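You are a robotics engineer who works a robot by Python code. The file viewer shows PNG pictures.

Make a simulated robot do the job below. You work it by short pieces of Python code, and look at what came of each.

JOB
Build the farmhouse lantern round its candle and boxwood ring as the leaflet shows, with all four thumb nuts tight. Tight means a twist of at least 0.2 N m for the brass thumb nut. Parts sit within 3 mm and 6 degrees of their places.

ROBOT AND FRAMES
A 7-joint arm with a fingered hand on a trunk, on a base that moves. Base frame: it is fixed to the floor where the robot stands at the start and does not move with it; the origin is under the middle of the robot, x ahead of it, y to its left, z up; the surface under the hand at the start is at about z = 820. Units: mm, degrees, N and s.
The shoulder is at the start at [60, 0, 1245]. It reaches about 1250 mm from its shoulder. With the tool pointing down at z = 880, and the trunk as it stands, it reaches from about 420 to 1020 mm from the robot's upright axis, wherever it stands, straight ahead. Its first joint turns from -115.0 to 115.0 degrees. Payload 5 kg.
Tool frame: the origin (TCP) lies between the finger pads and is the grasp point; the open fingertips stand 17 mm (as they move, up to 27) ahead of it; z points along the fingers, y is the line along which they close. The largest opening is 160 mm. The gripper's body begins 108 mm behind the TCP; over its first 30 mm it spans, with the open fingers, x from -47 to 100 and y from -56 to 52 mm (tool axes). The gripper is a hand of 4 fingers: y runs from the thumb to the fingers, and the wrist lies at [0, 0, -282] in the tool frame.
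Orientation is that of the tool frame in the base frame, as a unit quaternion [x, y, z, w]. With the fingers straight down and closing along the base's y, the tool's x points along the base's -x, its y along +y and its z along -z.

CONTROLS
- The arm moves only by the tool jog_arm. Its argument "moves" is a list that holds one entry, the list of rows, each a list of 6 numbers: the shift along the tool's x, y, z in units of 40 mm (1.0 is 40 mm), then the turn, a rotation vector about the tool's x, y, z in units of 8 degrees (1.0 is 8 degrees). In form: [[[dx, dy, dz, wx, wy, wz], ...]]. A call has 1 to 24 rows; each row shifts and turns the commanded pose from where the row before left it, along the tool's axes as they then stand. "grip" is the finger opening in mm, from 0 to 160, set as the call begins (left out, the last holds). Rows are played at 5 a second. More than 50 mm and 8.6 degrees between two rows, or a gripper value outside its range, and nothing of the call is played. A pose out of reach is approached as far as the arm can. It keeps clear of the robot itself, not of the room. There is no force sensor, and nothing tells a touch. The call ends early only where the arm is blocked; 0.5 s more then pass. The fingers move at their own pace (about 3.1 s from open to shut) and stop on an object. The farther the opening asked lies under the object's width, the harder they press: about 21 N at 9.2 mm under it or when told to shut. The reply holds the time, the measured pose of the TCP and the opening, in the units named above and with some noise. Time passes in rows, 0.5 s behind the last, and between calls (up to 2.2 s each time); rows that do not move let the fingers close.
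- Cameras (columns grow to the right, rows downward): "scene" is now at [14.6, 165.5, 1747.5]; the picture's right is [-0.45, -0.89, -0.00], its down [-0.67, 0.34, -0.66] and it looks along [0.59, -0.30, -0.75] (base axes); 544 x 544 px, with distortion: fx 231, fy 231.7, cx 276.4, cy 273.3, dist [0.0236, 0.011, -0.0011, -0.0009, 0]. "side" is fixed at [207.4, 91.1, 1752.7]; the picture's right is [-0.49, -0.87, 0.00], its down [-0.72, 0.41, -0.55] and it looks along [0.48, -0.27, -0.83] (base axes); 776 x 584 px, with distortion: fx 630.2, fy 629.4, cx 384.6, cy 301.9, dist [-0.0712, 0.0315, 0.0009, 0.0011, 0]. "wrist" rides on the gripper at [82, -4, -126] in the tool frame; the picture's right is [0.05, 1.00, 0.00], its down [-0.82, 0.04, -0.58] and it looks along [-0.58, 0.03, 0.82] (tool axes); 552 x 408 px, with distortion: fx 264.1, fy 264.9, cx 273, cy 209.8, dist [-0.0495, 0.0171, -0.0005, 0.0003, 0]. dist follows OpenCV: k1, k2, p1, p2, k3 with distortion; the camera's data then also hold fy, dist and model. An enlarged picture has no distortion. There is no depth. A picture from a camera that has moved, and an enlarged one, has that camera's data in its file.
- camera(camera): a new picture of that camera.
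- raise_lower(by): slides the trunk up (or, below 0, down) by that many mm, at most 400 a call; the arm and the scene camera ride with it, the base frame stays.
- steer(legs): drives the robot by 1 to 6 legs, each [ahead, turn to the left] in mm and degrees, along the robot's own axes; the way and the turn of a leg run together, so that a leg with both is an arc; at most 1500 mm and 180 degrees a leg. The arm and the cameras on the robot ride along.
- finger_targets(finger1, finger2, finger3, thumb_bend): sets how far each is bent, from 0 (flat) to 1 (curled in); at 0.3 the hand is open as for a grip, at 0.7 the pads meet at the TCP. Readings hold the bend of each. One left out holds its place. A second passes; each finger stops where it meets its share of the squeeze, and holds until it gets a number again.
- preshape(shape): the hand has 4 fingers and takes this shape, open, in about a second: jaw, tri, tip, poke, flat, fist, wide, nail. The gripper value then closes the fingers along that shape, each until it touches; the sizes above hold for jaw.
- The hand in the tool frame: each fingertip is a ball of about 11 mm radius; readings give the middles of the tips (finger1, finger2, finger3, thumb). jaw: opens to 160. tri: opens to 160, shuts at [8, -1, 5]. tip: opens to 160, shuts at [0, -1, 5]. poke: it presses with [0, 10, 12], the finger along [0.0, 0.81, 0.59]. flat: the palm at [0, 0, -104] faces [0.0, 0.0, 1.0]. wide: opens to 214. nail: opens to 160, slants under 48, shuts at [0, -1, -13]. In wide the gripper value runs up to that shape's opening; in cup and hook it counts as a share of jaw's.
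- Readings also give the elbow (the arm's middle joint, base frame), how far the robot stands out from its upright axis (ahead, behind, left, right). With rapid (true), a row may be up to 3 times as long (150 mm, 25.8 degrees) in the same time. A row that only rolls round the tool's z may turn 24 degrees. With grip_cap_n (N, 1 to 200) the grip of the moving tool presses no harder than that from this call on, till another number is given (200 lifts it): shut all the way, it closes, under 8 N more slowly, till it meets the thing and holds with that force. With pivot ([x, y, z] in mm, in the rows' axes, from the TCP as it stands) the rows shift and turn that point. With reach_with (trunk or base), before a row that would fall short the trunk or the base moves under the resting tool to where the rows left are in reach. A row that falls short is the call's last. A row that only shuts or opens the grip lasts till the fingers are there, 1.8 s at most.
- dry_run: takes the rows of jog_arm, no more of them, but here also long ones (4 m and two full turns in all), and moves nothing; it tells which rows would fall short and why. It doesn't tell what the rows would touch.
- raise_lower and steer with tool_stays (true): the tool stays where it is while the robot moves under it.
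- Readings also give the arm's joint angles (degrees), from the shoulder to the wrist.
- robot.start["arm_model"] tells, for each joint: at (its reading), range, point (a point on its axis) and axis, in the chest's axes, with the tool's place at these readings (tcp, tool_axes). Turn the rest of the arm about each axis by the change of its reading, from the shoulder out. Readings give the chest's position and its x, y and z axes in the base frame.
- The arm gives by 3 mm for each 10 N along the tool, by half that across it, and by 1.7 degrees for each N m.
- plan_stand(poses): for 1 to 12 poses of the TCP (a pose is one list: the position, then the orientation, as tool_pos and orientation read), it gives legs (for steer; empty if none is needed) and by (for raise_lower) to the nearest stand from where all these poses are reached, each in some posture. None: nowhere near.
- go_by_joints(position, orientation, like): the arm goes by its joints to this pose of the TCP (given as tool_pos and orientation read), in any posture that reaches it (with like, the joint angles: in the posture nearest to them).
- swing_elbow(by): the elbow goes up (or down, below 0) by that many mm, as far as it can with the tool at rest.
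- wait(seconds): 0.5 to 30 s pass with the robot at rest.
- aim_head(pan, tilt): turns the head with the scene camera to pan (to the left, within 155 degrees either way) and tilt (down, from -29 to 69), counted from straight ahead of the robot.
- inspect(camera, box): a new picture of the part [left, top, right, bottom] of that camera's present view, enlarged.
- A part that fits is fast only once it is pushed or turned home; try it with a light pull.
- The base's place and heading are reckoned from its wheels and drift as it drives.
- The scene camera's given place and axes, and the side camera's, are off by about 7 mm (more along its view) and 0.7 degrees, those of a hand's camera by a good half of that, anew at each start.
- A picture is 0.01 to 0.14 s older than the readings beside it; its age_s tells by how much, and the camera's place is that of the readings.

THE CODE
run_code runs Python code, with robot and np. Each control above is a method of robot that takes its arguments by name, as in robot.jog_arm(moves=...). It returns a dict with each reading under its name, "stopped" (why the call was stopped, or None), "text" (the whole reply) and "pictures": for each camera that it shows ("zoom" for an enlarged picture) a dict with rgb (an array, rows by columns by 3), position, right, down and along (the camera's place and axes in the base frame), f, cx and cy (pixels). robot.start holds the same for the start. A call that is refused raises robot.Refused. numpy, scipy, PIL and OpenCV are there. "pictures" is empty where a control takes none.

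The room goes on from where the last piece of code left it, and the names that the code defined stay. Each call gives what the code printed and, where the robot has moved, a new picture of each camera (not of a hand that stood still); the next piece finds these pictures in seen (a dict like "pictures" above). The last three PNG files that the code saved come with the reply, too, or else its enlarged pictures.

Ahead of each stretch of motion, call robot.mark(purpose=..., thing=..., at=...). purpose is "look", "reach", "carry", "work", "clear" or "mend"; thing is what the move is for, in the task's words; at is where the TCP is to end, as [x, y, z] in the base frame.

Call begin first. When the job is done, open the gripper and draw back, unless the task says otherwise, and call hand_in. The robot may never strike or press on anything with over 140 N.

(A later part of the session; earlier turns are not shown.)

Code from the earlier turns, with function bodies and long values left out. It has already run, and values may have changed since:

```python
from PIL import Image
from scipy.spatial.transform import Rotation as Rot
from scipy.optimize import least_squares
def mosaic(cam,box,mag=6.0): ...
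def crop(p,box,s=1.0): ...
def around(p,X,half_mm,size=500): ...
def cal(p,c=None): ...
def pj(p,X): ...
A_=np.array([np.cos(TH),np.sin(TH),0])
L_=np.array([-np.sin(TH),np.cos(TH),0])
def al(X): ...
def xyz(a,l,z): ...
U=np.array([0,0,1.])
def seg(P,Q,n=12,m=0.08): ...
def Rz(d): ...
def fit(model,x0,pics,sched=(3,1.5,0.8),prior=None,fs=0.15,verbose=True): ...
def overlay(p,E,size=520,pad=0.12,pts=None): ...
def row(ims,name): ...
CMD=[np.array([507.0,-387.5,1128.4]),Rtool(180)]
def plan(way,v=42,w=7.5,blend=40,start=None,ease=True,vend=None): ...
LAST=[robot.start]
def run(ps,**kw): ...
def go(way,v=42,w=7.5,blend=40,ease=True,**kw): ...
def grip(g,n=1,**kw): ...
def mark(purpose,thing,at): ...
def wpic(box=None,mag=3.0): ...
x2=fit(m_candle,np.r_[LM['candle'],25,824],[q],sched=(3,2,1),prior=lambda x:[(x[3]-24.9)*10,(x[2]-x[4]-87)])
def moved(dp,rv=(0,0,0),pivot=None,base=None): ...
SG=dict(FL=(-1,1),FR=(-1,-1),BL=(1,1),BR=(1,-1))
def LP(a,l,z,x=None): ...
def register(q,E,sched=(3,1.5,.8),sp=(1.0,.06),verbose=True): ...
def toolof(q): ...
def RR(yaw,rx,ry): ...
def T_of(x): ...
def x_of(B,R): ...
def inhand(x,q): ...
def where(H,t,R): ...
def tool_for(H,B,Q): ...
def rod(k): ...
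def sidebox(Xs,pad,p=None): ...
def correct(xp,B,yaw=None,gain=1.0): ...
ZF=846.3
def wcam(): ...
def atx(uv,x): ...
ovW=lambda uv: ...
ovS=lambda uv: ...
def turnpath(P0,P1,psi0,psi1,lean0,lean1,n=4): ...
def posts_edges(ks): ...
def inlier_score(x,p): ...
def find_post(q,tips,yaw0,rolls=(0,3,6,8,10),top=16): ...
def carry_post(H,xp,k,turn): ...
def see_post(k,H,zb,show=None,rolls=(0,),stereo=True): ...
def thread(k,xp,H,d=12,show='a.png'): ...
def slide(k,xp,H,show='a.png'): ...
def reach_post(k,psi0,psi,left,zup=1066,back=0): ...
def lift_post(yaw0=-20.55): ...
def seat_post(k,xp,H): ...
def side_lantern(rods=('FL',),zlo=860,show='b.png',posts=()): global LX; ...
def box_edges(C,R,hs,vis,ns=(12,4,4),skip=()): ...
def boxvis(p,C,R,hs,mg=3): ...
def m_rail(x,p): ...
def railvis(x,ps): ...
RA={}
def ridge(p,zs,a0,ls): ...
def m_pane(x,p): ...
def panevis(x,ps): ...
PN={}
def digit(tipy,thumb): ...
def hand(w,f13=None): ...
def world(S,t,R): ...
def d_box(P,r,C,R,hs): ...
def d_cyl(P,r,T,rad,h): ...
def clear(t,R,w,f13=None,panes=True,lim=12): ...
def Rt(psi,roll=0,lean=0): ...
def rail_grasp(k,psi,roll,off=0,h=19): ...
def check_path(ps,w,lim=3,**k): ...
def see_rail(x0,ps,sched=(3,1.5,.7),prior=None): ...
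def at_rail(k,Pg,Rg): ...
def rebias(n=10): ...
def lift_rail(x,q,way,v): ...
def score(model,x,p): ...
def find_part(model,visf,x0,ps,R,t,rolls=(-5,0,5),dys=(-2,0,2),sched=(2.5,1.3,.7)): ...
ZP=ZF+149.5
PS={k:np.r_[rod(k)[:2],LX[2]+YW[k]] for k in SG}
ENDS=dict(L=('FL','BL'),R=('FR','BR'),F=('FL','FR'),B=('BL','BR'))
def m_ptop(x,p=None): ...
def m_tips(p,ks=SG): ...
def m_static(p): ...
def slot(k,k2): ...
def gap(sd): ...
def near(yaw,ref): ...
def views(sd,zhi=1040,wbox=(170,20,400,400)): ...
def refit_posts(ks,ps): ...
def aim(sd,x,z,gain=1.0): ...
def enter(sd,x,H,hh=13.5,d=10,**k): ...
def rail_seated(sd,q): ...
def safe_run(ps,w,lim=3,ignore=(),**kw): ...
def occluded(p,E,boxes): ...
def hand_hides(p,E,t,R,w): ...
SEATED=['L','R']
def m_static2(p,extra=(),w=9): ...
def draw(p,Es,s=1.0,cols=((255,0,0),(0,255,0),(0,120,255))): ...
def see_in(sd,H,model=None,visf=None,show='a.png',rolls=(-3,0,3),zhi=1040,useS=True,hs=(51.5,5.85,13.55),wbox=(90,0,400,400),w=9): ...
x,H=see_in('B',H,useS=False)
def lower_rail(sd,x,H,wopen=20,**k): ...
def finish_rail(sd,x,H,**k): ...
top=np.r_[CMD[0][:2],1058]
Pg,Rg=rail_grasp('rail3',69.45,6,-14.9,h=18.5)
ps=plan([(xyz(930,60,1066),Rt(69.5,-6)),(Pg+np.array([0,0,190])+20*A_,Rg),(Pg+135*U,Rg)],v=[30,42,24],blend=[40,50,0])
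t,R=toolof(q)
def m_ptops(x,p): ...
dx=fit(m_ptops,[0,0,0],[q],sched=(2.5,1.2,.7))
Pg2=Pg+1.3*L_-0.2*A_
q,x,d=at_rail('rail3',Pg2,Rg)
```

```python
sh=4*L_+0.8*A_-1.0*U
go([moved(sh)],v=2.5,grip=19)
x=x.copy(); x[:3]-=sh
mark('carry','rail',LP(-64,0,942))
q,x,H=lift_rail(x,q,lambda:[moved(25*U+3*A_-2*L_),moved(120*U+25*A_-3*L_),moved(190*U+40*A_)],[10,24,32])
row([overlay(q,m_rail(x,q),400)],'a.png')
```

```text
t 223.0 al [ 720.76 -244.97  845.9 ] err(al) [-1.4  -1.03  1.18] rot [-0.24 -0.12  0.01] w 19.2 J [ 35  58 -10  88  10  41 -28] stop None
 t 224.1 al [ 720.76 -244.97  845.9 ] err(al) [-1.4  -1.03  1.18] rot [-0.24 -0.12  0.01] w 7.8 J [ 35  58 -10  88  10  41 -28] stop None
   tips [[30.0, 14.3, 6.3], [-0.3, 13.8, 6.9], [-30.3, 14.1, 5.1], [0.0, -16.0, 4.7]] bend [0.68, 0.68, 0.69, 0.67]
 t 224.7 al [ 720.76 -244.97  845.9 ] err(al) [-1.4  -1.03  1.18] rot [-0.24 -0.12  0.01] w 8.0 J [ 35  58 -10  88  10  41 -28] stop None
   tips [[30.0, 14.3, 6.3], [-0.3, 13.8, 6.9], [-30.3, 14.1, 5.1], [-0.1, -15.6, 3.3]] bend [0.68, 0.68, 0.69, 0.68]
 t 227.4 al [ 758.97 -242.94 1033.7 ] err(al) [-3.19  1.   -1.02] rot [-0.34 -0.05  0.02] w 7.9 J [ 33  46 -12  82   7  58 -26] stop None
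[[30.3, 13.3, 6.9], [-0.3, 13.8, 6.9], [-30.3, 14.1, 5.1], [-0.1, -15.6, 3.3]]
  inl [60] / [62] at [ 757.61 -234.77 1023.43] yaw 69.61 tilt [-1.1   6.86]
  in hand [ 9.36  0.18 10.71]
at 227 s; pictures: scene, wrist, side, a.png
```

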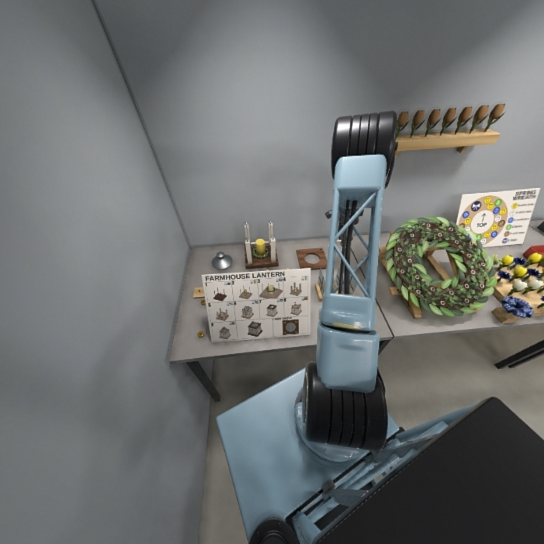

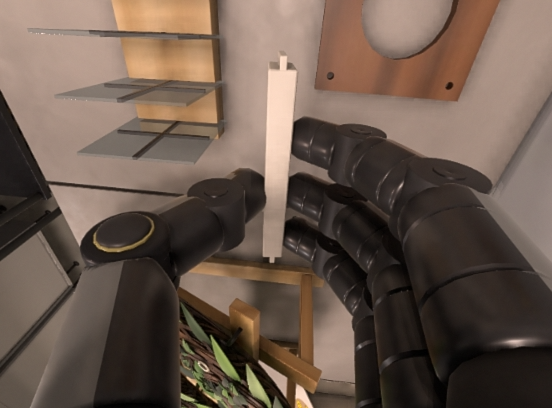

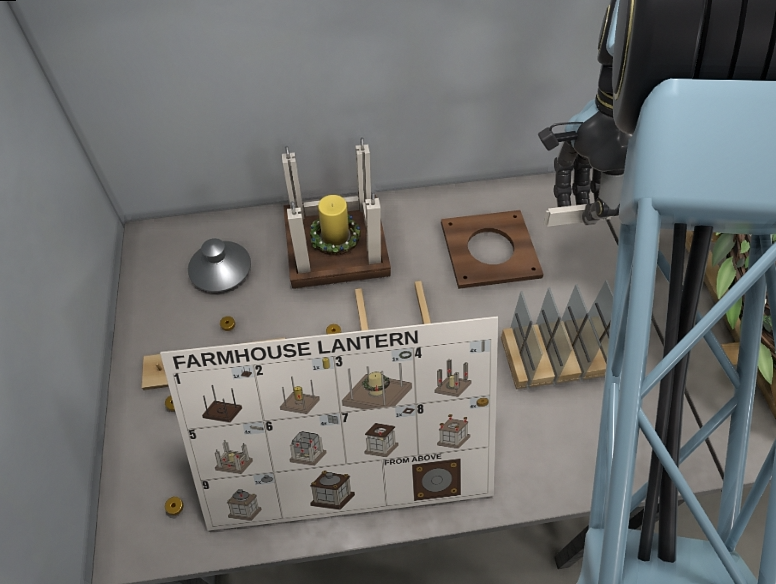

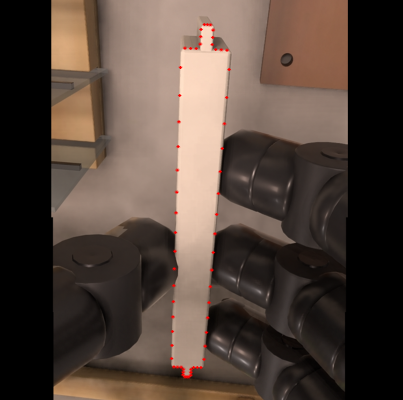

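```python
def railvis(x,ps):
    for p in ps:
        v=boxvis(p,np.array(x[:3]),RR(*x[3:6]),[56.5,6,12],3); p['_rv']=v
qS=cal(mosaic('side',[535,185,640,240],6)); refit=None
railvis(x,[q]); x=see_rail(x,[q],sched=(1.5,.8,.5)); H=inhand(x,q); print(H[0])
S2=cal(mosaic('side',[275,130,405,295],6)); refit_posts(SG,[S2])
C,yw,L=gap('F'); Q=Rz(near(yw,x[3]))
way=[tool_for(H,xyz(790,-120,1052),Q),tool_for(H,np.r_[C[:2],1050]-10*L_,Q),tool_for(H,np.r_[C[:2],1040],Q),tool_for(H,np.r_[C[:2],ZP+13.5+6],Q)]
safe_run(plan(way,v=[34,40,14,12],blend=[50,10,6,0]),9)
x,H=see_in('F',H,useS=False,rolls=(-4,-2,0,2,4))
for z in (990,960,935): t,R=tool_for(H,np.r_[C[:2],z],Q); print(z,clear(t,R,9,lim=8),clear(t,R,20,lim=8))
```

```text
wrist found 81 / 82 inl 79 med 0.08
  rail [ 757.93 -235.26 1022.19] yaw 69.64 tilt [-2.16  5.14]
[ 8.86  0.62 11.92]
  post FL off rod [-0.39 -0.27] yaw 0.05 inl [46]
  post FR off rod [0.01 0.49] yaw -0.34 inl [46]
  post BL off rod [0.26 0.06] yaw -0.09 inl [50]
  post BR off rod [ 0.4  -0.53] yaw -0.04 inl [50]
clearances {}
 t 231.0 al [ 848.39  129.65 1027.7 ] err(al) [-0.32 -1.54  0.76] rot [ 0.   -0.19 -0.16] w 8.1 J [ 8 49 -9 77 11 55  0] stop None
 reg [ 0.41  1.27 -0.55] [-0.06 -0.08  0.04] inl 173 / 178
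  tool-cmd [-0.77  1.59  0.97]
  inl [74] / [82] at [ 847.63  142.88 1019.33] yaw 70.19 tilt [2.98 2.27]
  off slots: along 2.47 across 1.38 z 1019.3 yaw 0.30 tilt(long,cross) [ 2.22 -3.01] span 111.2 slip [-0.7   0.88  3.07]
990 {'postFR': 2.9} {'postFR': 5.4}
960 {'postFR': 2.9} {'postFR': 5.4}
935 {'postFR': 2.9} {'candle': 5.5, 'postFR': 5.4}
at 231 s; pictures: scene, wrist, side, a.png
```

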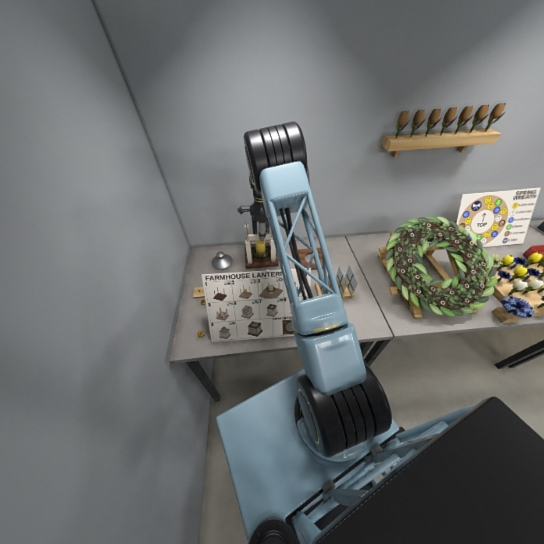

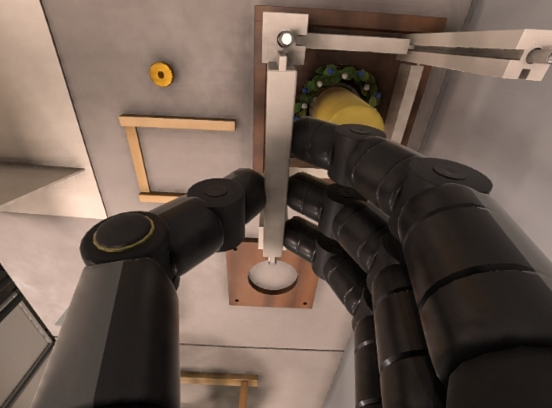

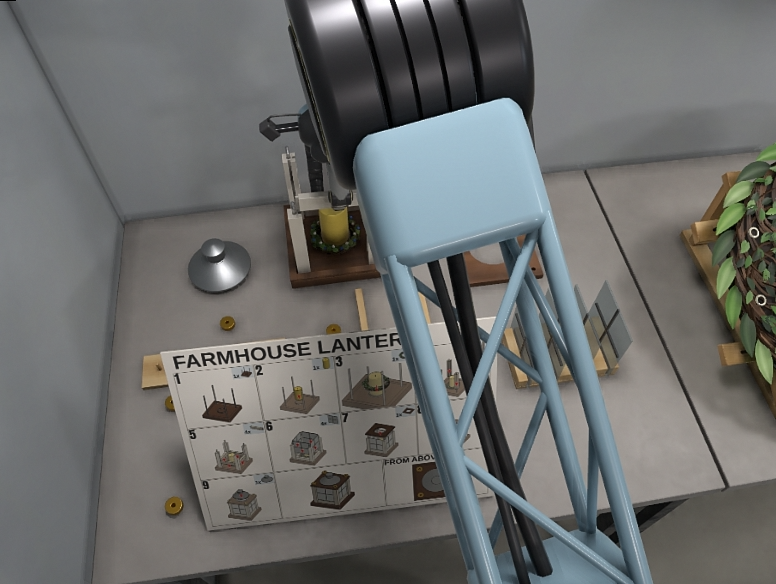

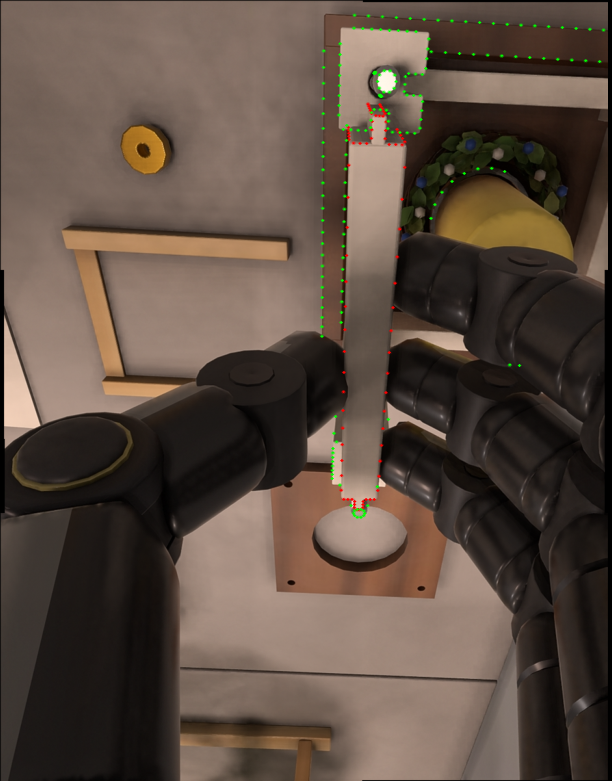

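```python
def scene_pic(Xs,pad=8):
    c=dict(seen['scene'],cam='scene'); q=cal(mosaic('scene',sidebox(Xs,pad,c),6)); return register(q,m_static2(q),sched=(3,1.5,.8),sp=(1.5,.02))
def see3(sd,H,model=None,visf=None,show='a.png',rolls=(-3,0,3),zhi=1040,hs=(51.5,5.85,13.55),w=9,cams=('side','scene'),wbox=(90,0,400,400)):
    model=model or m_rail; visf=visf or railvis; Xs=[np.r_[rod(k)[:2],z] for k in SG for z in (850,zhi)]
    qW=cal(wpic(list(wbox),3)); t,R=toolof(qW); x0=where(H,t,R); ex=[(x0[:3],RR(*x0[3:6]),hs)] if hs else []
    Es=m_static2(qW,ex,w); qW=register(qW,Es,sched=(3,1.5,.8,.5),sp=(1.2,.03)); ps=[qW]
    if 'side' in cams: ps.append(cal(mosaic('side',sidebox([np.r_[rod(k)[:2],z] for k in ENDS[sd] for z in (960,zhi)],14),6)))
    if 'scene' in cams: ps.append(scene_pic(Xs))
    t,R=toolof(qW); print('  tool-cmd',al(t-CMD[0])); x0=where(H,t,R)
    x=find_part(model,visf,x0,ps,R,t,rolls=rolls,dys=(0,)); C,yw,L=gap(sd); yw=near(yw,x[3]); e=Rz(yw).T@(x[:3]-C)
    print('  off slots: along %.2f across %.2f z %.1f yaw %.2f tilt(long,cross)'%(e[0],e[1],x[2],x[3]-yw),(Rz(yw).T@np.r_[x[4:6],0])[:2],'span %.1f'%L,'slip',al(x[:3]-x0[:3]))
    if show: row([overlay(p,np.vstack([model(x,p)]+[m_ptop(PS[k]) for k in ENDS[sd]]),480,.05) for p in ps],show)
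    return x,inhand(x,qW)
x,H=see3('F',H)
```

```text
reg [ 0.41  1.26 -0.56] [-0.06 -0.08  0.04] inl 172 / 178
 reg [-0.67  0.4   2.34] [-0.03  0.06 -0.01] inl 223 / 405
  tool-cmd [-0.77  1.58  0.95]
  inl [77, 50, 53] / [82, 84, 84] at [ 847.91  142.53 1018.41] yaw 70.21 tilt [2.18 1.16]
  off slots: along 2.12 across 1.11 z 1018.4 yaw 0.32 tilt(long,cross) [ 1.12 -2.19] span 111.2 slip [ 0.28 -0.34 -0.91]
at 231 s; pictures: a.png
```

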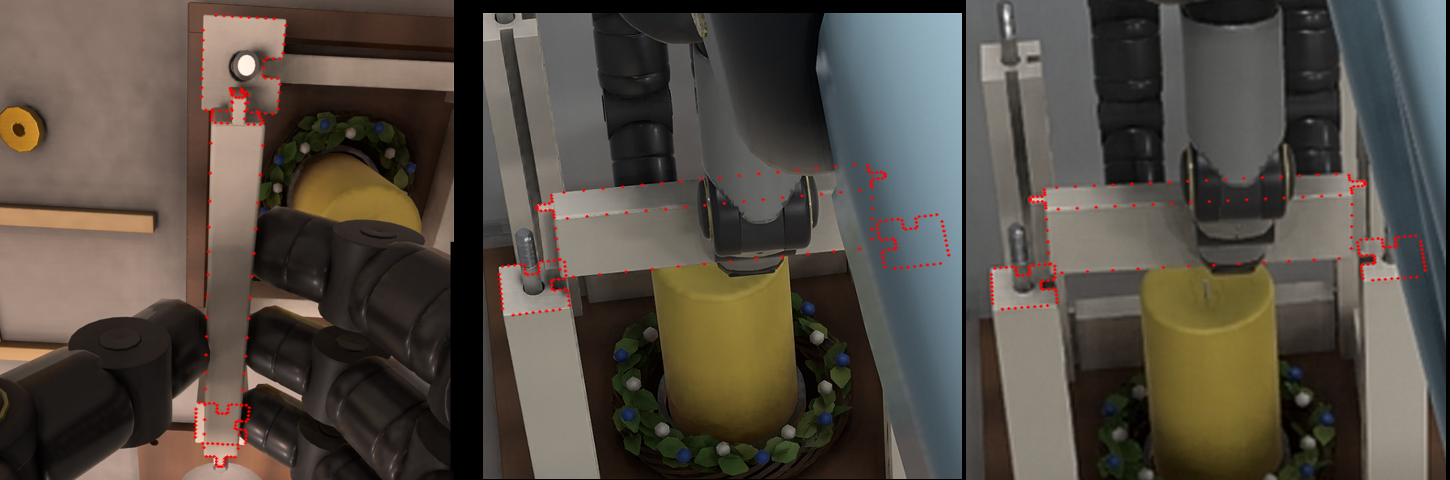

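```python
_see_in=see_in
see_in=lambda sd,H,**k: see3(sd,H,**k)
finish_rail('F',x,H)
```

```text
t 232.2 al [ 850.    128.23 1022.  ] err(al) [ 0.4  -1.19  0.22] rot [0.2  0.09 0.16] w 8.1 J [  7  49 -10  78   9  54   1] stop None
 reg [-0.91  1.28  0.62] [ 0.   -0.07 -0.  ] inl 163 / 168
 reg [-2.34  0.09  2.32] [-0.02 -0.    0.  ] inl 198 / 394
  tool-cmd [-0.85  0.45  1.33]
  inl [80, 41, 33] / [82, 84, 84] at [ 848.85  139.23 1013.08] yaw 70.11 tilt [0.15 0.47]
  off slots: along -1.19 across 0.22 z 1013.1 yaw 0.22 tilt(long,cross) [ 0.47 -0.15] span 111.2 slip [-0.06 -0.07 -0.22]
 t 233.3 al [ 849.41  130.89 1009.8 ] err(al) [-0.29  0.26  1.77] rot [-0.23 -0.29  0.12] w 8.6 J [  6  49 -11  79   9  52   2] stop None
 reg [-0.88  2.3   1.17] [-0.07 -0.06  0.04] inl 147 / 172
 reg [-0.84  0.33  5.01] [-0.05  0.15 -0.  ] inl 188 / 373
  tool-cmd [-1.39  1.31  4.26]
  inl [39, 11, 15] / [82, 84, 84] at [ 848.11  141.01 1001.5 ] yaw 70.01 tilt [-1.33  1.11]
  off slots: along 0.59 across 0.93 z 1001.5 yaw 0.12 tilt(long,cross) [1.13 1.32] span 111.2 slip [-0.46 -0.19 -0.65]
release at centre z 930.0 fall 70 {'candle': 2.3}
 t 235.5 al [850.43 127.96 937.7 ] err(al) [-0.06 -1.94  1.39] rot [ 0.05 -0.28 -0.47] w 8.5 J [ 8 54 -9 80 11 44  0] stop None
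 reg [-0.99  0.65  0.08] [ 0.17 -0.11 -0.17] inl 143 / 159
 reg [-1.24 -4.8   6.54] [0.05 0.19 0.21] inl 170 / 373
  tool-cmd [-2.06 -0.12  2.12]
  inl [25, 12, 21] / [99, 84, 84] at [848.04 139.67 929.5 ] yaw 68.1 tilt [-0.21  0.78]
  off slots: along -0.75 across 1.02 z 929.5 yaw -1.79 tilt(long,cross) [0.78 0.2 ] span 111.2 slip [-0.54  0.49  1.57]
 t 237.2 al [849.65 128.31 936.2 ] err(al) [-0.83 -1.59 -0.11] rot [ 0.05 -0.29 -0.16] w 18.6 J [ 8 54 -9 80 11 44  0] stop None
   tips [[30.4, 20.2, 7.2], [0.8, 20.6, 7.3], [-29.7, 19.9, 6.0], [-0.1, -22.6, 4.4]] bend [0.65, 0.65, 0.65, 0.65]
 reg [-0.37  0.39  1.06] [ 0.07 -0.03 -0.  ] inl 80 / 103
at 237 s; pictures: scene, wrist, side, a.png
```

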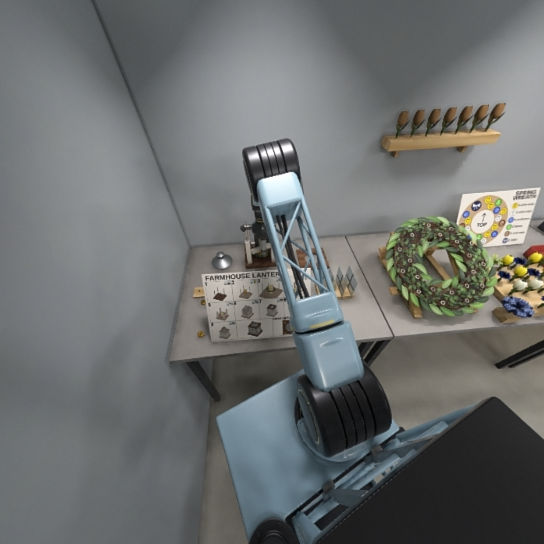

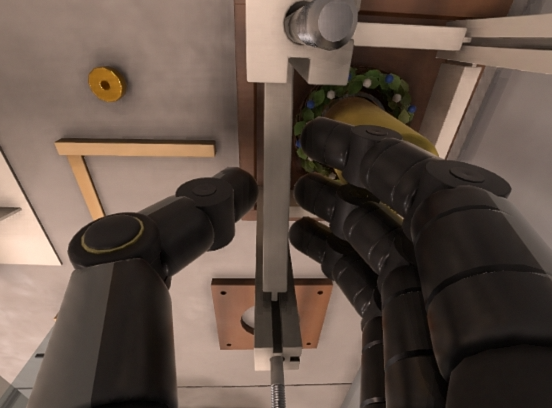

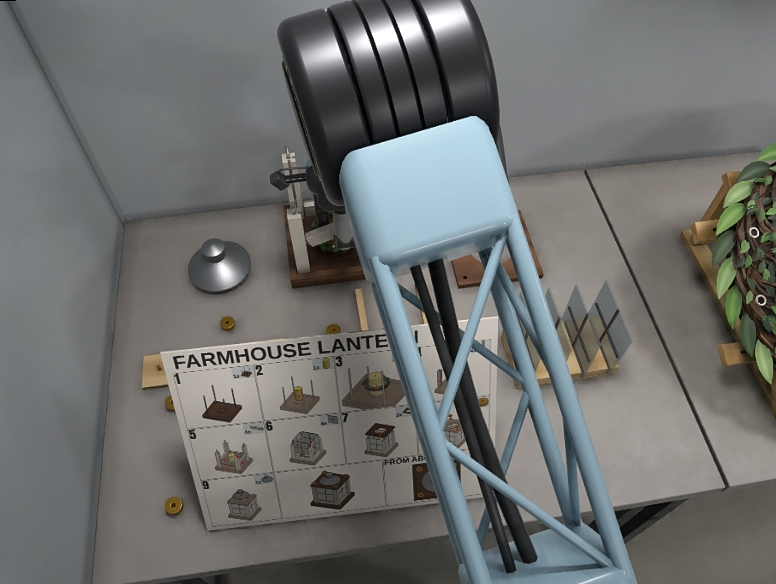

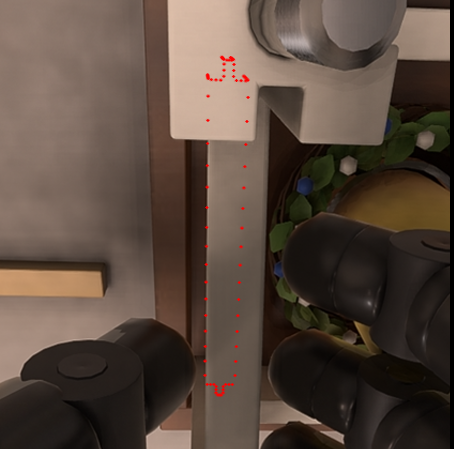

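```python
SEATED.remove('F')
S=cal(mosaic('side',[275,170,365,290],6)); Cc=cal(mosaic('scene',[236,215,290,275],6)); Wv=cal(wpic([200,0,360,400],3))
row([S['rgb'][:700],crop(Cc,[0,0,Cc['rgb'].shape[1],Cc['rgb'].shape[0]],1.3)['rgb'],crop(Wv,[0,0,Wv['rgb'].shape[1],Wv['rgb'].shape[0]],.6)['rgb']],'a.png')
```

```text
at 237 s; pictures: a.png
```

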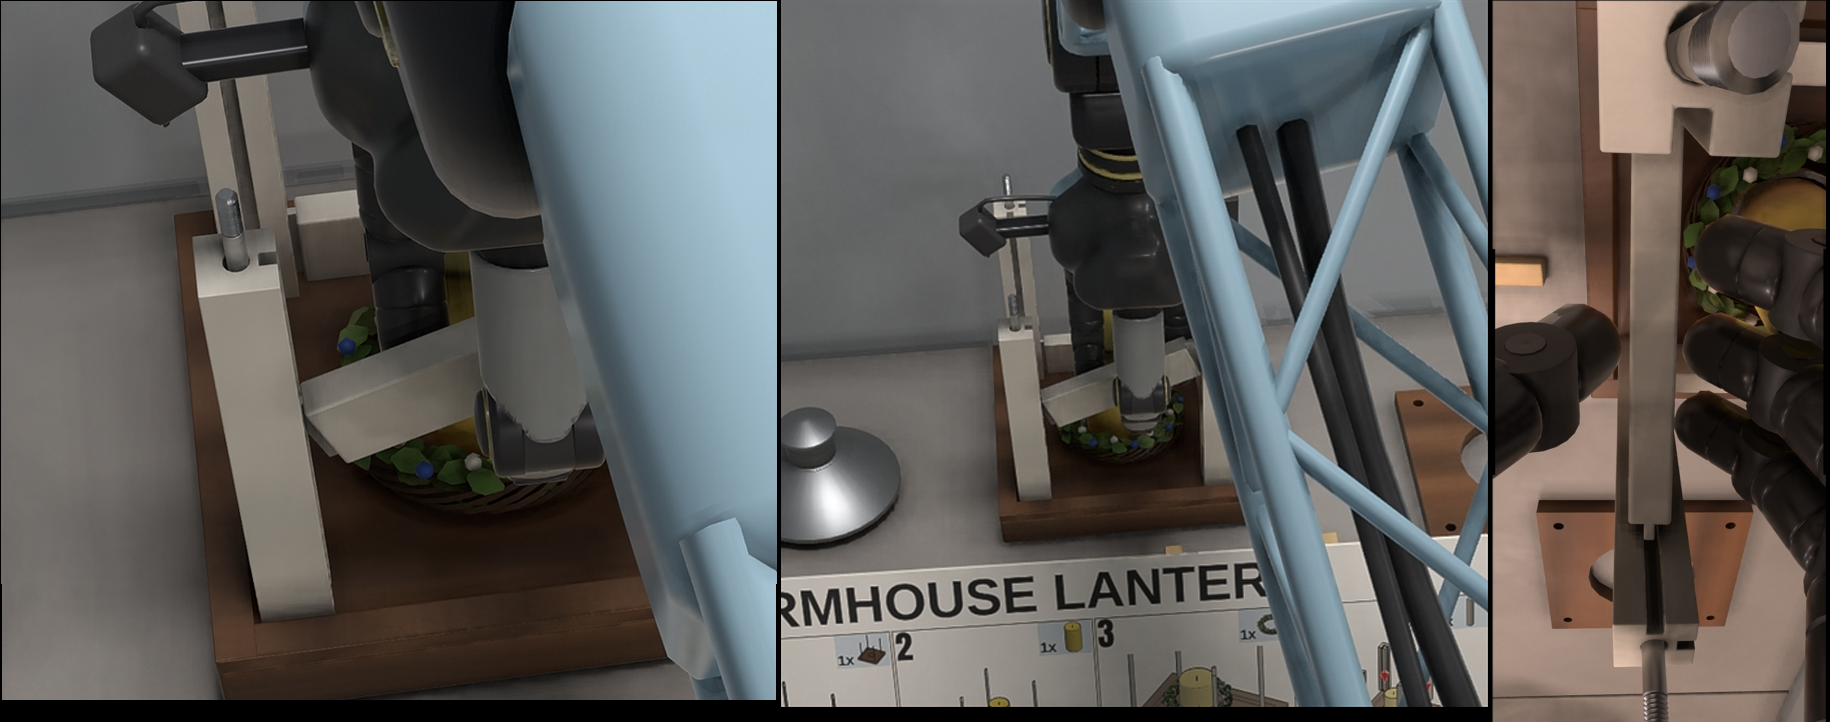

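```python
qW=cal(wpic([90,0,400,400],3)); qW=register(qW,m_static2(qW,w=19),sched=(3,1.5,.8,.5),sp=(1.2,.03)); t,R=toolof(qW); print('tool',al(t))
Cr=register(Cc,m_static2(Cc),sched=(3,1.5,.8),sp=(1.5,.02)); C,yw,L=gap('F'); yw=near(yw,70); best=None; ps=[qW,S,Cr]
for pitch in (16,20,24):
    for z in (925,930,935,940):
        Q=Rz(yw)@Rot.from_euler('y',pitch,degrees=True).as_matrix(); x0=x_of(np.r_[C[:2],z],Q); railvis(x0,ps)
        x1=fit(m_rail,x0,ps,sched=(3,1.5,.7),verbose=False); n=[score(m_rail,x1,p) for p in ps]
        if best is None or sum(n)>sum(best[0]): best=(n,x1)
x=best[1]; railvis(x,ps); print(best[0],al(x[:3]),'rel',Rz(yw).T@(x[:3]-C),x[3]-yw,(Rz(yw).T@np.r_[x[4:6],0])[:2])
B,Q=T_of(x)
for tip in LAST[0]['fingertips']: print('tip in rail frame',Q.T@(t+R@np.array(tip)-B))
for e,s_ in ((1,1),(1,-1),(-1,1),(-1,-1)): print('tongue corner',e,s_,Rz(yw).T@(B+Q@[e*56.5,0,s_*13.5]-C))
row([overlay(p,m_rail(x,p),480,.15) for p in ps],'a.png')
```

```text
reg [-0.38  0.43  0.61] [ 0.12 -0.03 -0.12] inl 144 / 157
tool [848.78 129.94 936.35]
 reg [-2.35  0.05  5.8 ] [-0.04  0.12  0.01] inl 159 / 383
[47, 19, 36] [848.86 141.05 942.45] rel [  0.62   0.18 -53.35] 0.20822753637773417 [-2.57 20.98]
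tip in rail frame [ 22.17 -20.43  -5.3 ]
tip in rail frame [ -5.26 -19.95 -16.42]
tip in rail frame [-34.02 -18.36 -26.56]
tip in rail frame [ -6.04  23.25 -13.47]
tongue corner 1 1 [ 58.21   0.52 -60.98]
tongue corner 1 -1 [ 48.54  -0.67 -86.17]
tongue corner -1 1 [-47.3    1.02 -20.53]
tongue corner -1 -1 [-56.96  -0.16 -45.71]
at 237 s; pictures: a.png
```

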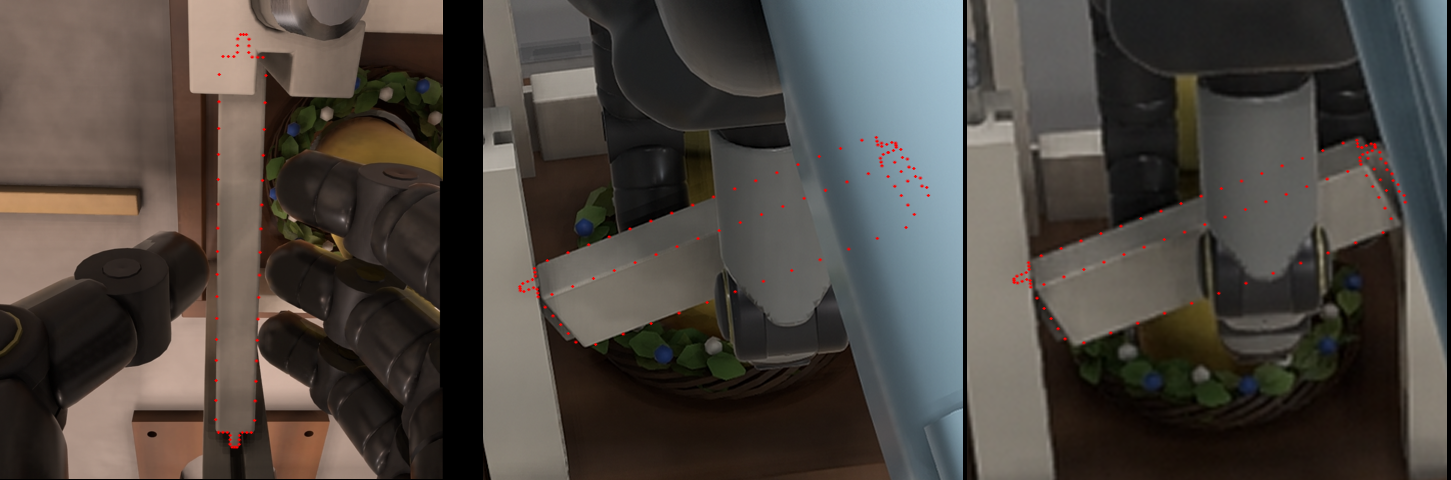

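```python
x_prev=x.copy()
def ov2uv(p,E,uv,size=480,pad=.15):
    u=pj(p,E[:,:3]); lo,hi=u.min(0),u.max(0); c=(lo+hi)/2; h=max(hi-lo)/2*(1+pad)+5; return c-h+np.array(uv)*(2*h/size)
# corners: side picture (first zoom, full size) and wrist overlay
obs=[(S,(347,462),(51.5,5.85,-13.55)),(S,(311,419),(51.5,5.85,13.55)),(S,(302,385),(51.5,-5.85,13.55)),
     (qW,ov2uv(qW,m_rail(x,qW),(216,432)),(-51.5,5.85,13.55)),(qW,ov2uv(qW,m_rail(x,qW),(253,432)),(-51.5,-5.85,13.55))]
def rs(v):
    B,Q=T_of(v); r=[(pj(p,B+Q@np.array(c))-np.array(uv))*((B-p['position'])@p['along'])/p['f'] for p,uv,c in obs]
    return np.r_[np.concatenate(r),(Rz(yw).T@np.r_[v[4:6],0])[0]*.1,(Rz(yw).T@(v[:3]-C))[1]*.5]
s=least_squares(rs,x); x=s.x; print(np.round(s.fun,1))
x=fit(m_rail,x,[qW,S],sched=(1.2,.7)); print(al(x[:3]),'rel',Rz(yw).T@(x[:3]-C),x[3]-yw,(Rz(yw).T@np.r_[x[4:6],0])[:2])
B,Q=T_of(x)
for tip in LAST[0]['fingertips']: print('tip in rail frame',Q.T@(t+R@np.array(tip)-B))
for e,s_ in ((1,1),(1,-1),(-1,1),(-1,-1)): print('tongue corner',e,s_,Rz(yw).T@(B+Q@[e*56.5,0,s_*13.5]-C))
row([overlay(p,m_rail(x,p),480,.15) for p in (qW,S,Cc)],'a.png')
```

```text
[ 0.   0.2 -0.3 -0.   0.3 -0.1 -0.  -0.2  0.1  0.2 -0.8  0.1]
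  wrist found 47 / 62 inl 37 med 0.12
  side found 33 / 99 inl 29 med 0.12
[849.3  140.02 942.03] rel [ -0.41  -0.25 -53.77] 0.8513747978959856 [-4.76 19.98]
tip in rail frame [ 22.82 -19.93  -5.66]
tip in rail frame [ -4.8  -18.94 -16.29]
tip in rail frame [-33.71 -16.86 -25.87]
tip in rail frame [ -5.34  24.12 -11.7 ]
tongue corner 1 1 [ 57.28   0.88 -60.47]
tongue corner 1 -1 [ 48.06  -1.32 -85.76]
tongue corner -1 1 [-48.89   0.83 -21.78]
tongue corner -1 -1 [-58.11  -1.37 -47.06]
Traceback (most recent call last):
  File "code95", line 16, in <module>
    row([overlay(p,m_rail(x,p),480,.15) for p in (qW,S,Cc)],'a.png')
                   ~~~~~~^^^^^
  File "code64", line 16, in m_rail
    d=x[6:] if len(x)>6 else RD; R=RR(*x[3:6]); C=np.array(x[:3]); vis=p['_rv']; P=lambda a,b,c:C+R@np.array([a,b,c]); E=[]
                                                                       ~^^^^^^^
KeyError: '_rv'
at 237 s; pictures: none, as the robot has not moved
```

```python
err=t-CMD[0]; print('tool-cmd',al(err))
B,Q=T_of(x); G=B+Q@[0,0,2.5]; Rm=Rt(yw,-3,16); Pm=G-Rm@[0,-1,5]
mark('mend','rail',Pm)
ps=plan([(Pm-err,Rm)],v=5,w=4); print(check_path(ps,23,8))
Dq=Rot.from_rotvec(np.radians(-20)*Rz(yw)[:,1]).as_matrix(); print(clear(B+Dq@(Pm-B),Dq@Rm,9,lim=12))
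assert min(check_path(ps,23,99).values())>1.0
run(ps,grip=23)
qW=cal(wpic([90,0,400,400],3)); qW=register(qW,m_static2(qW,w=23),sched=(3,1.5,.8,.5),sp=(1.2,.03)); t,R=toolof(qW); print('tool-want',al(t-Pm))
S=cal(mosaic('side',[275,170,365,290],6)); railvis(x,[qW,S]); x2=fit(m_rail,x,[qW,S],sched=(2,1.2,.7)); B,Q=T_of(x2)
print(al(x2[:3]),'rel',Rz(yw).T@(x2[:3]-C),x2[3]-yw,(Rz(yw).T@np.r_[x2[4:6],0])[:2])
for tip in LAST[0]['fingertips']: print('tip in rail frame',Q.T@(t+R@np.array(tip)-B))
row([overlay(p,m_rail(x2,p),480,.15) for p in (qW,S)],'a.png')
```

```text
tool-cmd [-1.7   0.03  0.04]
{'candle': -1.3, 'postFR': 7.1}
{'candle': 11.8}
Traceback (most recent call last):
  File "code96", line 7, in <module>
    assert min(check_path(ps,23,99).values())>1.0
           ^^^^^^^^^^^^^^^^^^^^^^^^^^^^^^^^^^^^^^
AssertionError
at 237 s; pictures: none, as the robot has not moved
```

```python
ps=plan([(CMD[0]+9*U,CMD[1]),(Pm-err,Rm)],v=5,w=4,blend=4); c=check_path([(p+err,R_) for p,R_ in ps],19.5,12); print(c)
assert min(c.values())>1.5
run(ps,grip=20)
qW=cal(wpic([90,0,400,400],3)); qW=register(qW,m_static2(qW,w=20),sched=(3,1.5,.8,.5),sp=(1.2,.03)); t,R=toolof(qW); print('tool-want',al(t-Pm))
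S=cal(mosaic('side',[275,170,365,290],6)); railvis(x,[qW,S]); x2=fit(m_rail,x,[qW,S],sched=(2,1.2,.7)); B,Q=T_of(x2)
print(al(x2[:3]),'rel',Rz(yw).T@(x2[:3]-C),x2[3]-yw,(Rz(yw).T@np.r_[x2[4:6],0])[:2])
for tip in LAST[0]['fingertips']: print('tip in rail frame',Q.T@(t+R@np.array(tip)-B))
row([overlay(p,m_rail(x2,p),480,.15) for p in (qW,S)],'a.png')
```

```text
{'candle': 1.2, 'postFR': 4.5}
Traceback (most recent call last):
  File "code97", line 3, in <module>
    assert min(c.values())>1.5
           ^^^^^^^^^^^^^^^^^^^
AssertionError
at 237 s; pictures: none, as the robot has not moved
```

```python
print([clear(p+err,R_,19.5,lim=40).get('candle') for p,R_ in ps])
run(ps,grip=20)
qW=cal(wpic([90,0,400,400],3)); qW=register(qW,m_static2(qW,w=20),sched=(3,1.5,.8,.5),sp=(1.2,.03)); t,R=toolof(qW); print('tool-want',al(t-Pm))
S=cal(mosaic('side',[275,170,365,290],6)); railvis(x,[qW,S]); x2=fit(m_rail,x,[qW,S],sched=(2,1.2,.7)); B,Q=T_of(x2)
print(al(x2[:3]),'rel',Rz(yw).T@(x2[:3]-C),x2[3]-yw,(Rz(yw).T@np.r_[x2[4:6],0])[:2])
for tip in LAST[0]['fingertips']: print('tip in rail frame',Q.T@(t+R@np.array(tip)-B))
row([overlay(p,m_rail(x2,p),480,.15) for p in (qW,S)],'a.png')
```

```text
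[1.2, 4.4, 6.7, 7.2, 7.6, 8.1, 8.5, 8.6]
 t 239.3 al [850.33 140.78 949.6 ] err(al) [-1.17 -1.45  0.41] rot [ 0.1  -0.08  0.03] w 19.6 J [ -5  56 -20  78   1  48  13] stop None
 reg [-0.47  0.01 -0.4 ] [ 0.07 -0.13 -0.13] inl 176 / 198
tool-want [-0.03 -1.54  0.93]
  wrist found 36 / 82 inl 35 med 0.08
  side found 26 / 99 inl 20 med 0.09
[849.29 140.   942.04] rel [ -0.43  -0.24 -53.76] 0.5663627178313391 [-3.98 21.18]
tip in rail frame [ 28.6  -21.29   3.19]
tip in rail frame [ -0.86 -21.53   0.29]
tip in rail frame [-31.35 -20.68  -1.28]
tip in rail frame [-1.94 21.82  4.59]
at 239 s; pictures: scene, wrist, side, a.png
```

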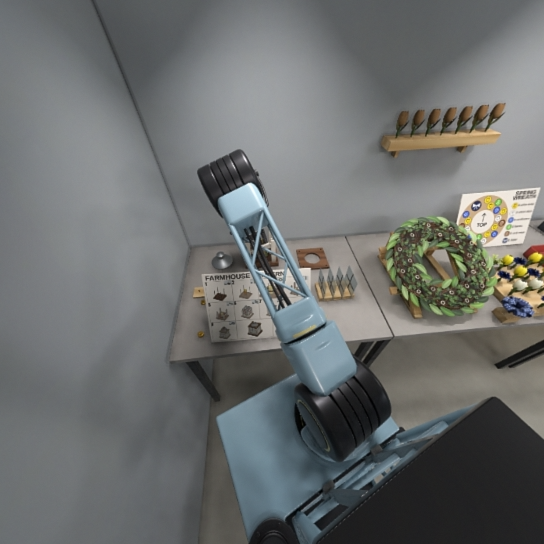

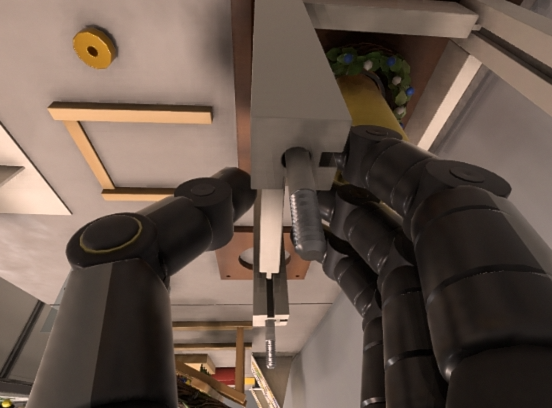

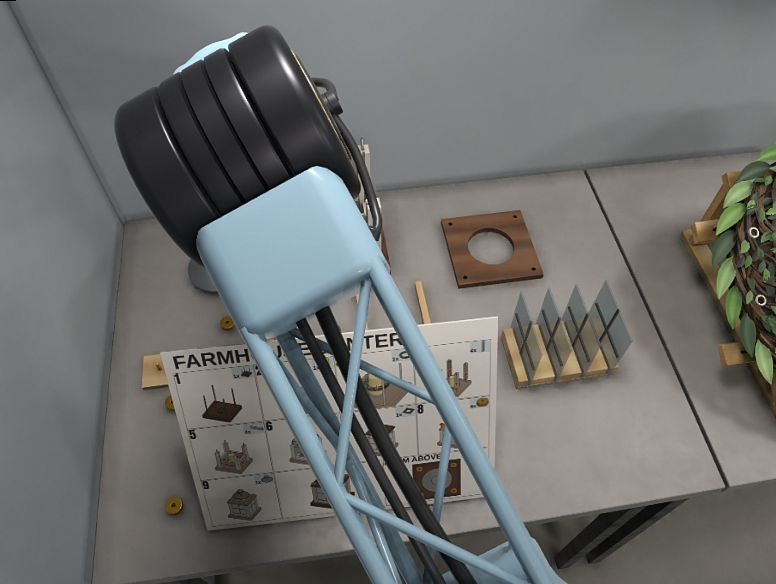

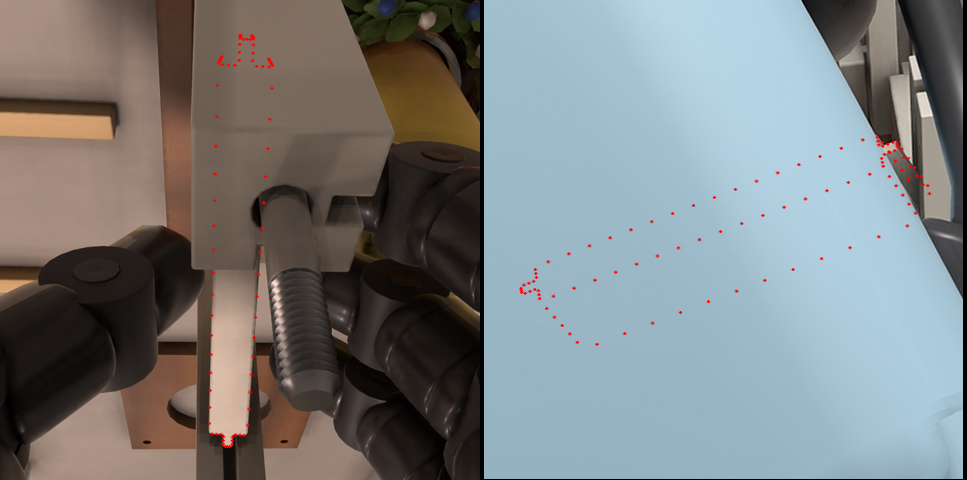

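```python
H=inhand(x2,qW); grip(2); grip(2,1)
xx=x2.copy(); xx[4:6]=(Rz(yw)@[-2.5,20.6,0])[:2]
w=correct(xx,np.r_[C[:2],xx[2]],yw); print(al(w[0]),clear(w[0]+err,w[1],9,lim=12))
go([w],v=5,w=2.2); print(LAST[0]['fingertips'])
def see4(sd,H,pitches=(-8,-4,0,4,8),show='a.png',w=9,cams=('side',),model=None,visf=None,hs=(51.5,5.85,13.55),dzs=(0,),zlo=900,zhi=1040,wbox=(90,0,400,400)):
    model=model or m_rail; visf=visf or railvis
    qW=cal(wpic(list(wbox),3)); t,R=toolof(qW); x0=where(H,t,R); Es=m_static2(qW,[(x0[:3],RR(*x0[3:6]),hs)] if hs else [],w)
    qW=register(qW,Es,sched=(3,1.5,.8,.5),sp=(1.2,.03)); ps=[qW]
    if 'side' in cams: ps.append(cal(mosaic('side',sidebox([np.r_[rod(k)[:2],z] for k in ENDS[sd] for z in (zlo,zhi)],14),6)))
    t,R=toolof(qW); print('  tool-cmd',al(t-CMD[0])); x0=where(H,t,R); best=None
    for a in pitches:
        for dz in dzs:
            B,Q=T_of(x0); D=Rot.from_rotvec(np.radians(a)*R[:,1]).as_matrix(); Cp=t+R@[0,0,5.]; x1=x_of(Cp+D@(B-Cp)+dz*U,D@Q); visf(x1,ps)
            x=fit(model,x1,ps,sched=(2.5,1.3,.7),verbose=False); n=[score(model,x,p) for p in ps]
            if best is None or sum(n)>sum(best[0]): best=(n,x)
    n,x=best; visf(x,ps); C,yw,L=gap(sd); yw=near(yw,x[3]); e=Rz(yw).T@(x[:3]-C)
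    print('  inl',n,'off slots: along %.2f across %.2f z %.1f yaw %.2f tilt(long,cross)'%(e[0],e[1],x[2],x[3]-yw),(Rz(yw).T@np.r_[x[4:6],0])[:2],'slip',al(x[:3]-x0[:3]))
    if show: row([overlay(p,np.vstack([model(x,p)]),480,.1) for p in ps],show)
    return x,inhand(x,qW),n
x,H,n=see4('F',H)
```

```text
t 240.6 al [850.35 141.   949.3 ] err(al) [-1.15 -1.23  0.11] rot [ 0.1  -0.08  0.03] w 0.0 J [ -5  56 -20  78   1  48  13] stop None
   tips [[30.6, 3.0, 5.0], [-0.1, 8.8, 6.7], [-29.6, 4.0, 4.7], [0.3, -9.4, 3.9]] bend [0.72, 0.7, 0.72, 0.7]
 t 241.1 al [850.35 141.   949.3 ] err(al) [-1.15 -1.23  0.11] rot [ 0.1  -0.08  0.03] w 0.0 J [ -5  56 -20  78   1  48  13] stop None
   tips [[29.6, -3.0, 3.1], [0.2, 10.9, 7.4], [-30.5, -2.8, 1.9], [0.4, -6.6, 1.8]] bend [0.75, 0.7, 0.75, 0.71]
[851.61 140.   949.4 ] {'candle': 10.8}
 t 244.0 al [850.55 139.37 950.2 ] err(al) [-1.07 -0.64  0.8 ] rot [ 0.05 -0.18 -0.02] w 0.0 J [10 54 -6 79 13 47 -2] stop None
[[30.3, -1.5, 2.8], [-0.5, 11.0, 8.2], [-29.8, -1.2, 3.7], [-1.3, -7.3, 2.6]]
 reg [-0.09 -0.2  -1.34] [ 0.4  -0.09  0.05] inl 174 / 192
  tool-cmd [-1.22  0.48  0.46]
  inl [32, 33] off slots: along 1.65 across -1.34 z 940.0 yaw 0.20 tilt(long,cross) [-3.44 -0.85] slip [ 0.8  -0.58 -2.04]
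at 245 s; pictures: scene, wrist, side, a.png
```

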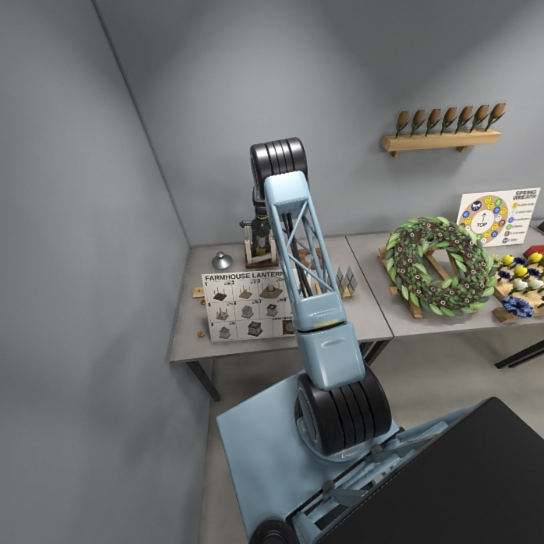

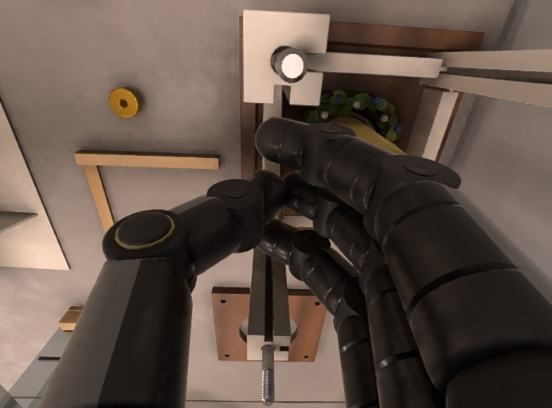

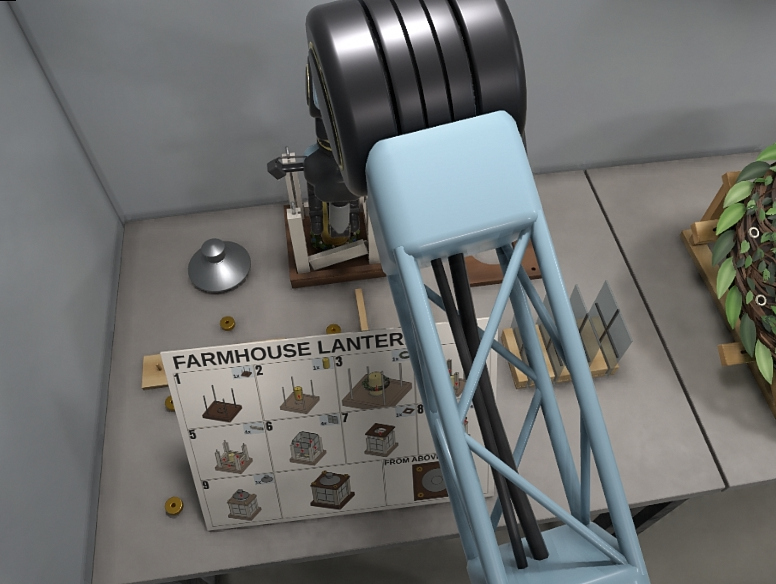

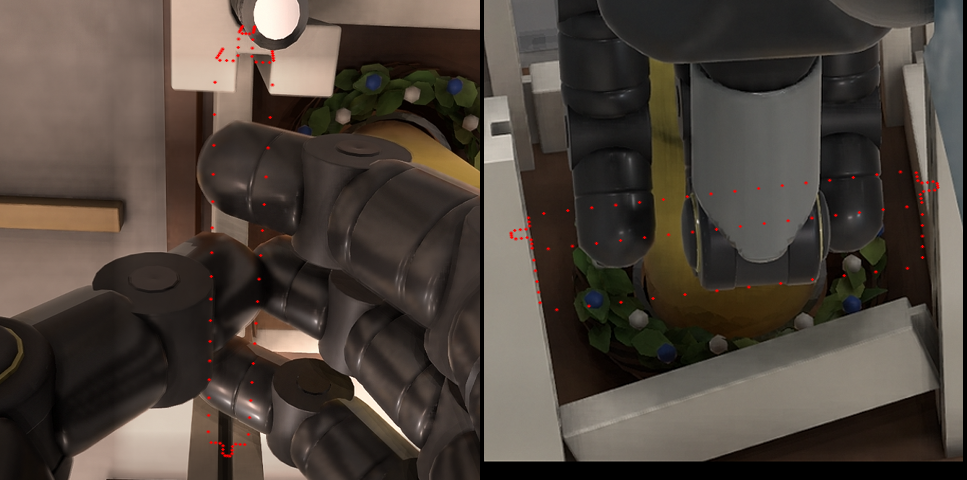

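```python
S=cal(mosaic('side',[285,215,385,290],6)); best=None
for pitch in (12,16,20):
    for dz in (0,):
        Q=Rz(yw)@Rot.from_euler('y',pitch,degrees=True).as_matrix(); zc=ZF+56.5*np.sin(np.radians(pitch))+13.5*np.cos(np.radians(pitch)); x0=x_of(np.r_[C[:2],zc],Q); railvis(x0,[S])
        x1=fit(m_rail,x0,[S],sched=(3,1.5,.7),verbose=False,prior=lambda v:[(Rz(yw).T@(v[:3]-C))[1]*1,(v[3]-yw)*1]); n=score(m_rail,x1,S)
        if best is None or n>best[0]: best=(n,x1)
x=best[1]; railvis(x,[S]); print(best[0],al(x[:3]),'rel',Rz(yw).T@(x[:3]-C),x[3]-yw,(Rz(yw).T@np.r_[x[4:6],0])[:2]); B,Q=T_of(x)
for e,s_ in ((1,1),(1,-1),(-1,1),(-1,-1)): print('tongue corner',e,s_,Rz(yw).T@(B+Q@[e*56.5,0,s_*13.5]-np.r_[C[:2],ZF]))
row([overlay(S,m_rail(x,S),600,.3)],'a.png')
Rp=Rt(yw,-35); f3=np.array([-29.8,-1.2,3.3])
def press_pose(ztip): return np.r_[C[:2],ztip]+Rz(yw)@[-36,0,0]-Rp@f3
for z in (925,905,884): print(z,clear(press_pose(z),Rp,0,f13=-1,lim=14))
```

```text
65 [849.06 141.08 873.91] rel [   0.65   -0.02 -121.89] 1.8191159484118913 [ 3.4  13.62]
tongue corner 1 1 [58.72  1.38 27.53]
tongue corner 1 -1 [52.37  2.96  1.34]
tongue corner -1 1 [-51.07  -3.    53.89]
tongue corner -1 -1 [-57.43  -1.41  27.7 ]
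925 {'postFR': 5.0, 'rodFR': 13.0}
905 {'candle': 8.5, 'postFR': 4.9, 'rodFR': 13.9}
884 {'candle': 8.4, 'postFR': 4.9}
at 247 s; pictures: a.png
```

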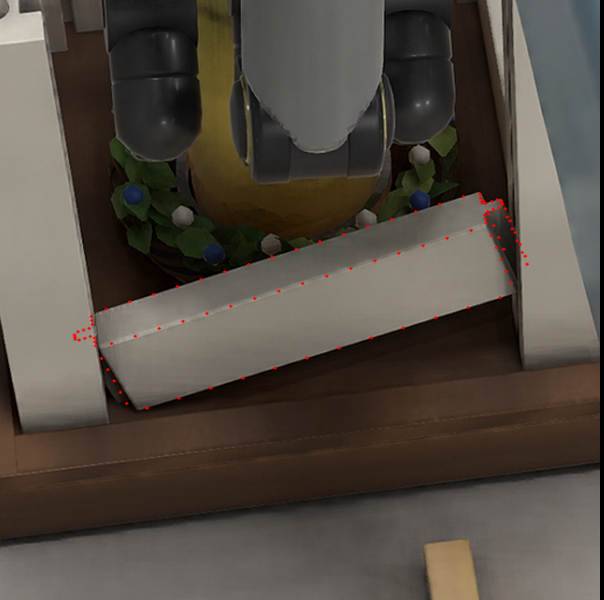

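```python
qW=cal(wpic([200,40,340,290],4)); qW=register(qW,m_static2(qW,w=0),sched=(3,1.5,.8,.5),sp=(1.2,.03))
def brighten(im,g=.7): return (255*(im/255.)**g).astype(np.uint8)
xx=x.copy(); xx[3]=yw; xx[4:6]=(Rz(yw)@[0,14.5,0])[:2]; railvis(xx,[qW,S])
xx=fit(m_rail,xx,[S,qW],sched=(1.5,.8)); print('rel',Rz(yw).T@(xx[:3]-C),xx[3]-yw,(Rz(yw).T@np.r_[xx[4:6],0])[:2])
Es=np.vstack([seg(np.r_[(slot(k,k2)+Rz(yw)@[s2*3,s_*2.3,0])[:2],850],np.r_[(slot(k,k2)+Rz(yw)@[s2*3,s_*2.3,0])[:2],930],12) for k,k2,s2 in(('FL','FR',-1),('FR','FL',1)) for s_ in(-1,1)])
a1=around(S,B+Q@[-52,0,0],22,480); a2=around(S,B+Q@[52,0,0],22,480)
row([draw(dict(a1,rgb=brighten(a1['rgb'])),[Es]),draw(dict(a2,rgb=brighten(a2['rgb'])),[Es]),draw(dict(qW,rgb=brighten(qW['rgb'])),[m_rail(xx,qW)],.6)],'a.png')
```

```text
reg [-0.11  0.25 -1.12] [ 0.04 -0.1   0.  ] inl 72 / 90
  side found 85 / 99 inl 55 med 0.1
  wrist found 39 / 62 inl 19 med 0.3
rel [  -0.02   -0.08 -121.79] -0.024487359579055124 [ 2.99 15.73]
at 250 s; pictures: a.png
```

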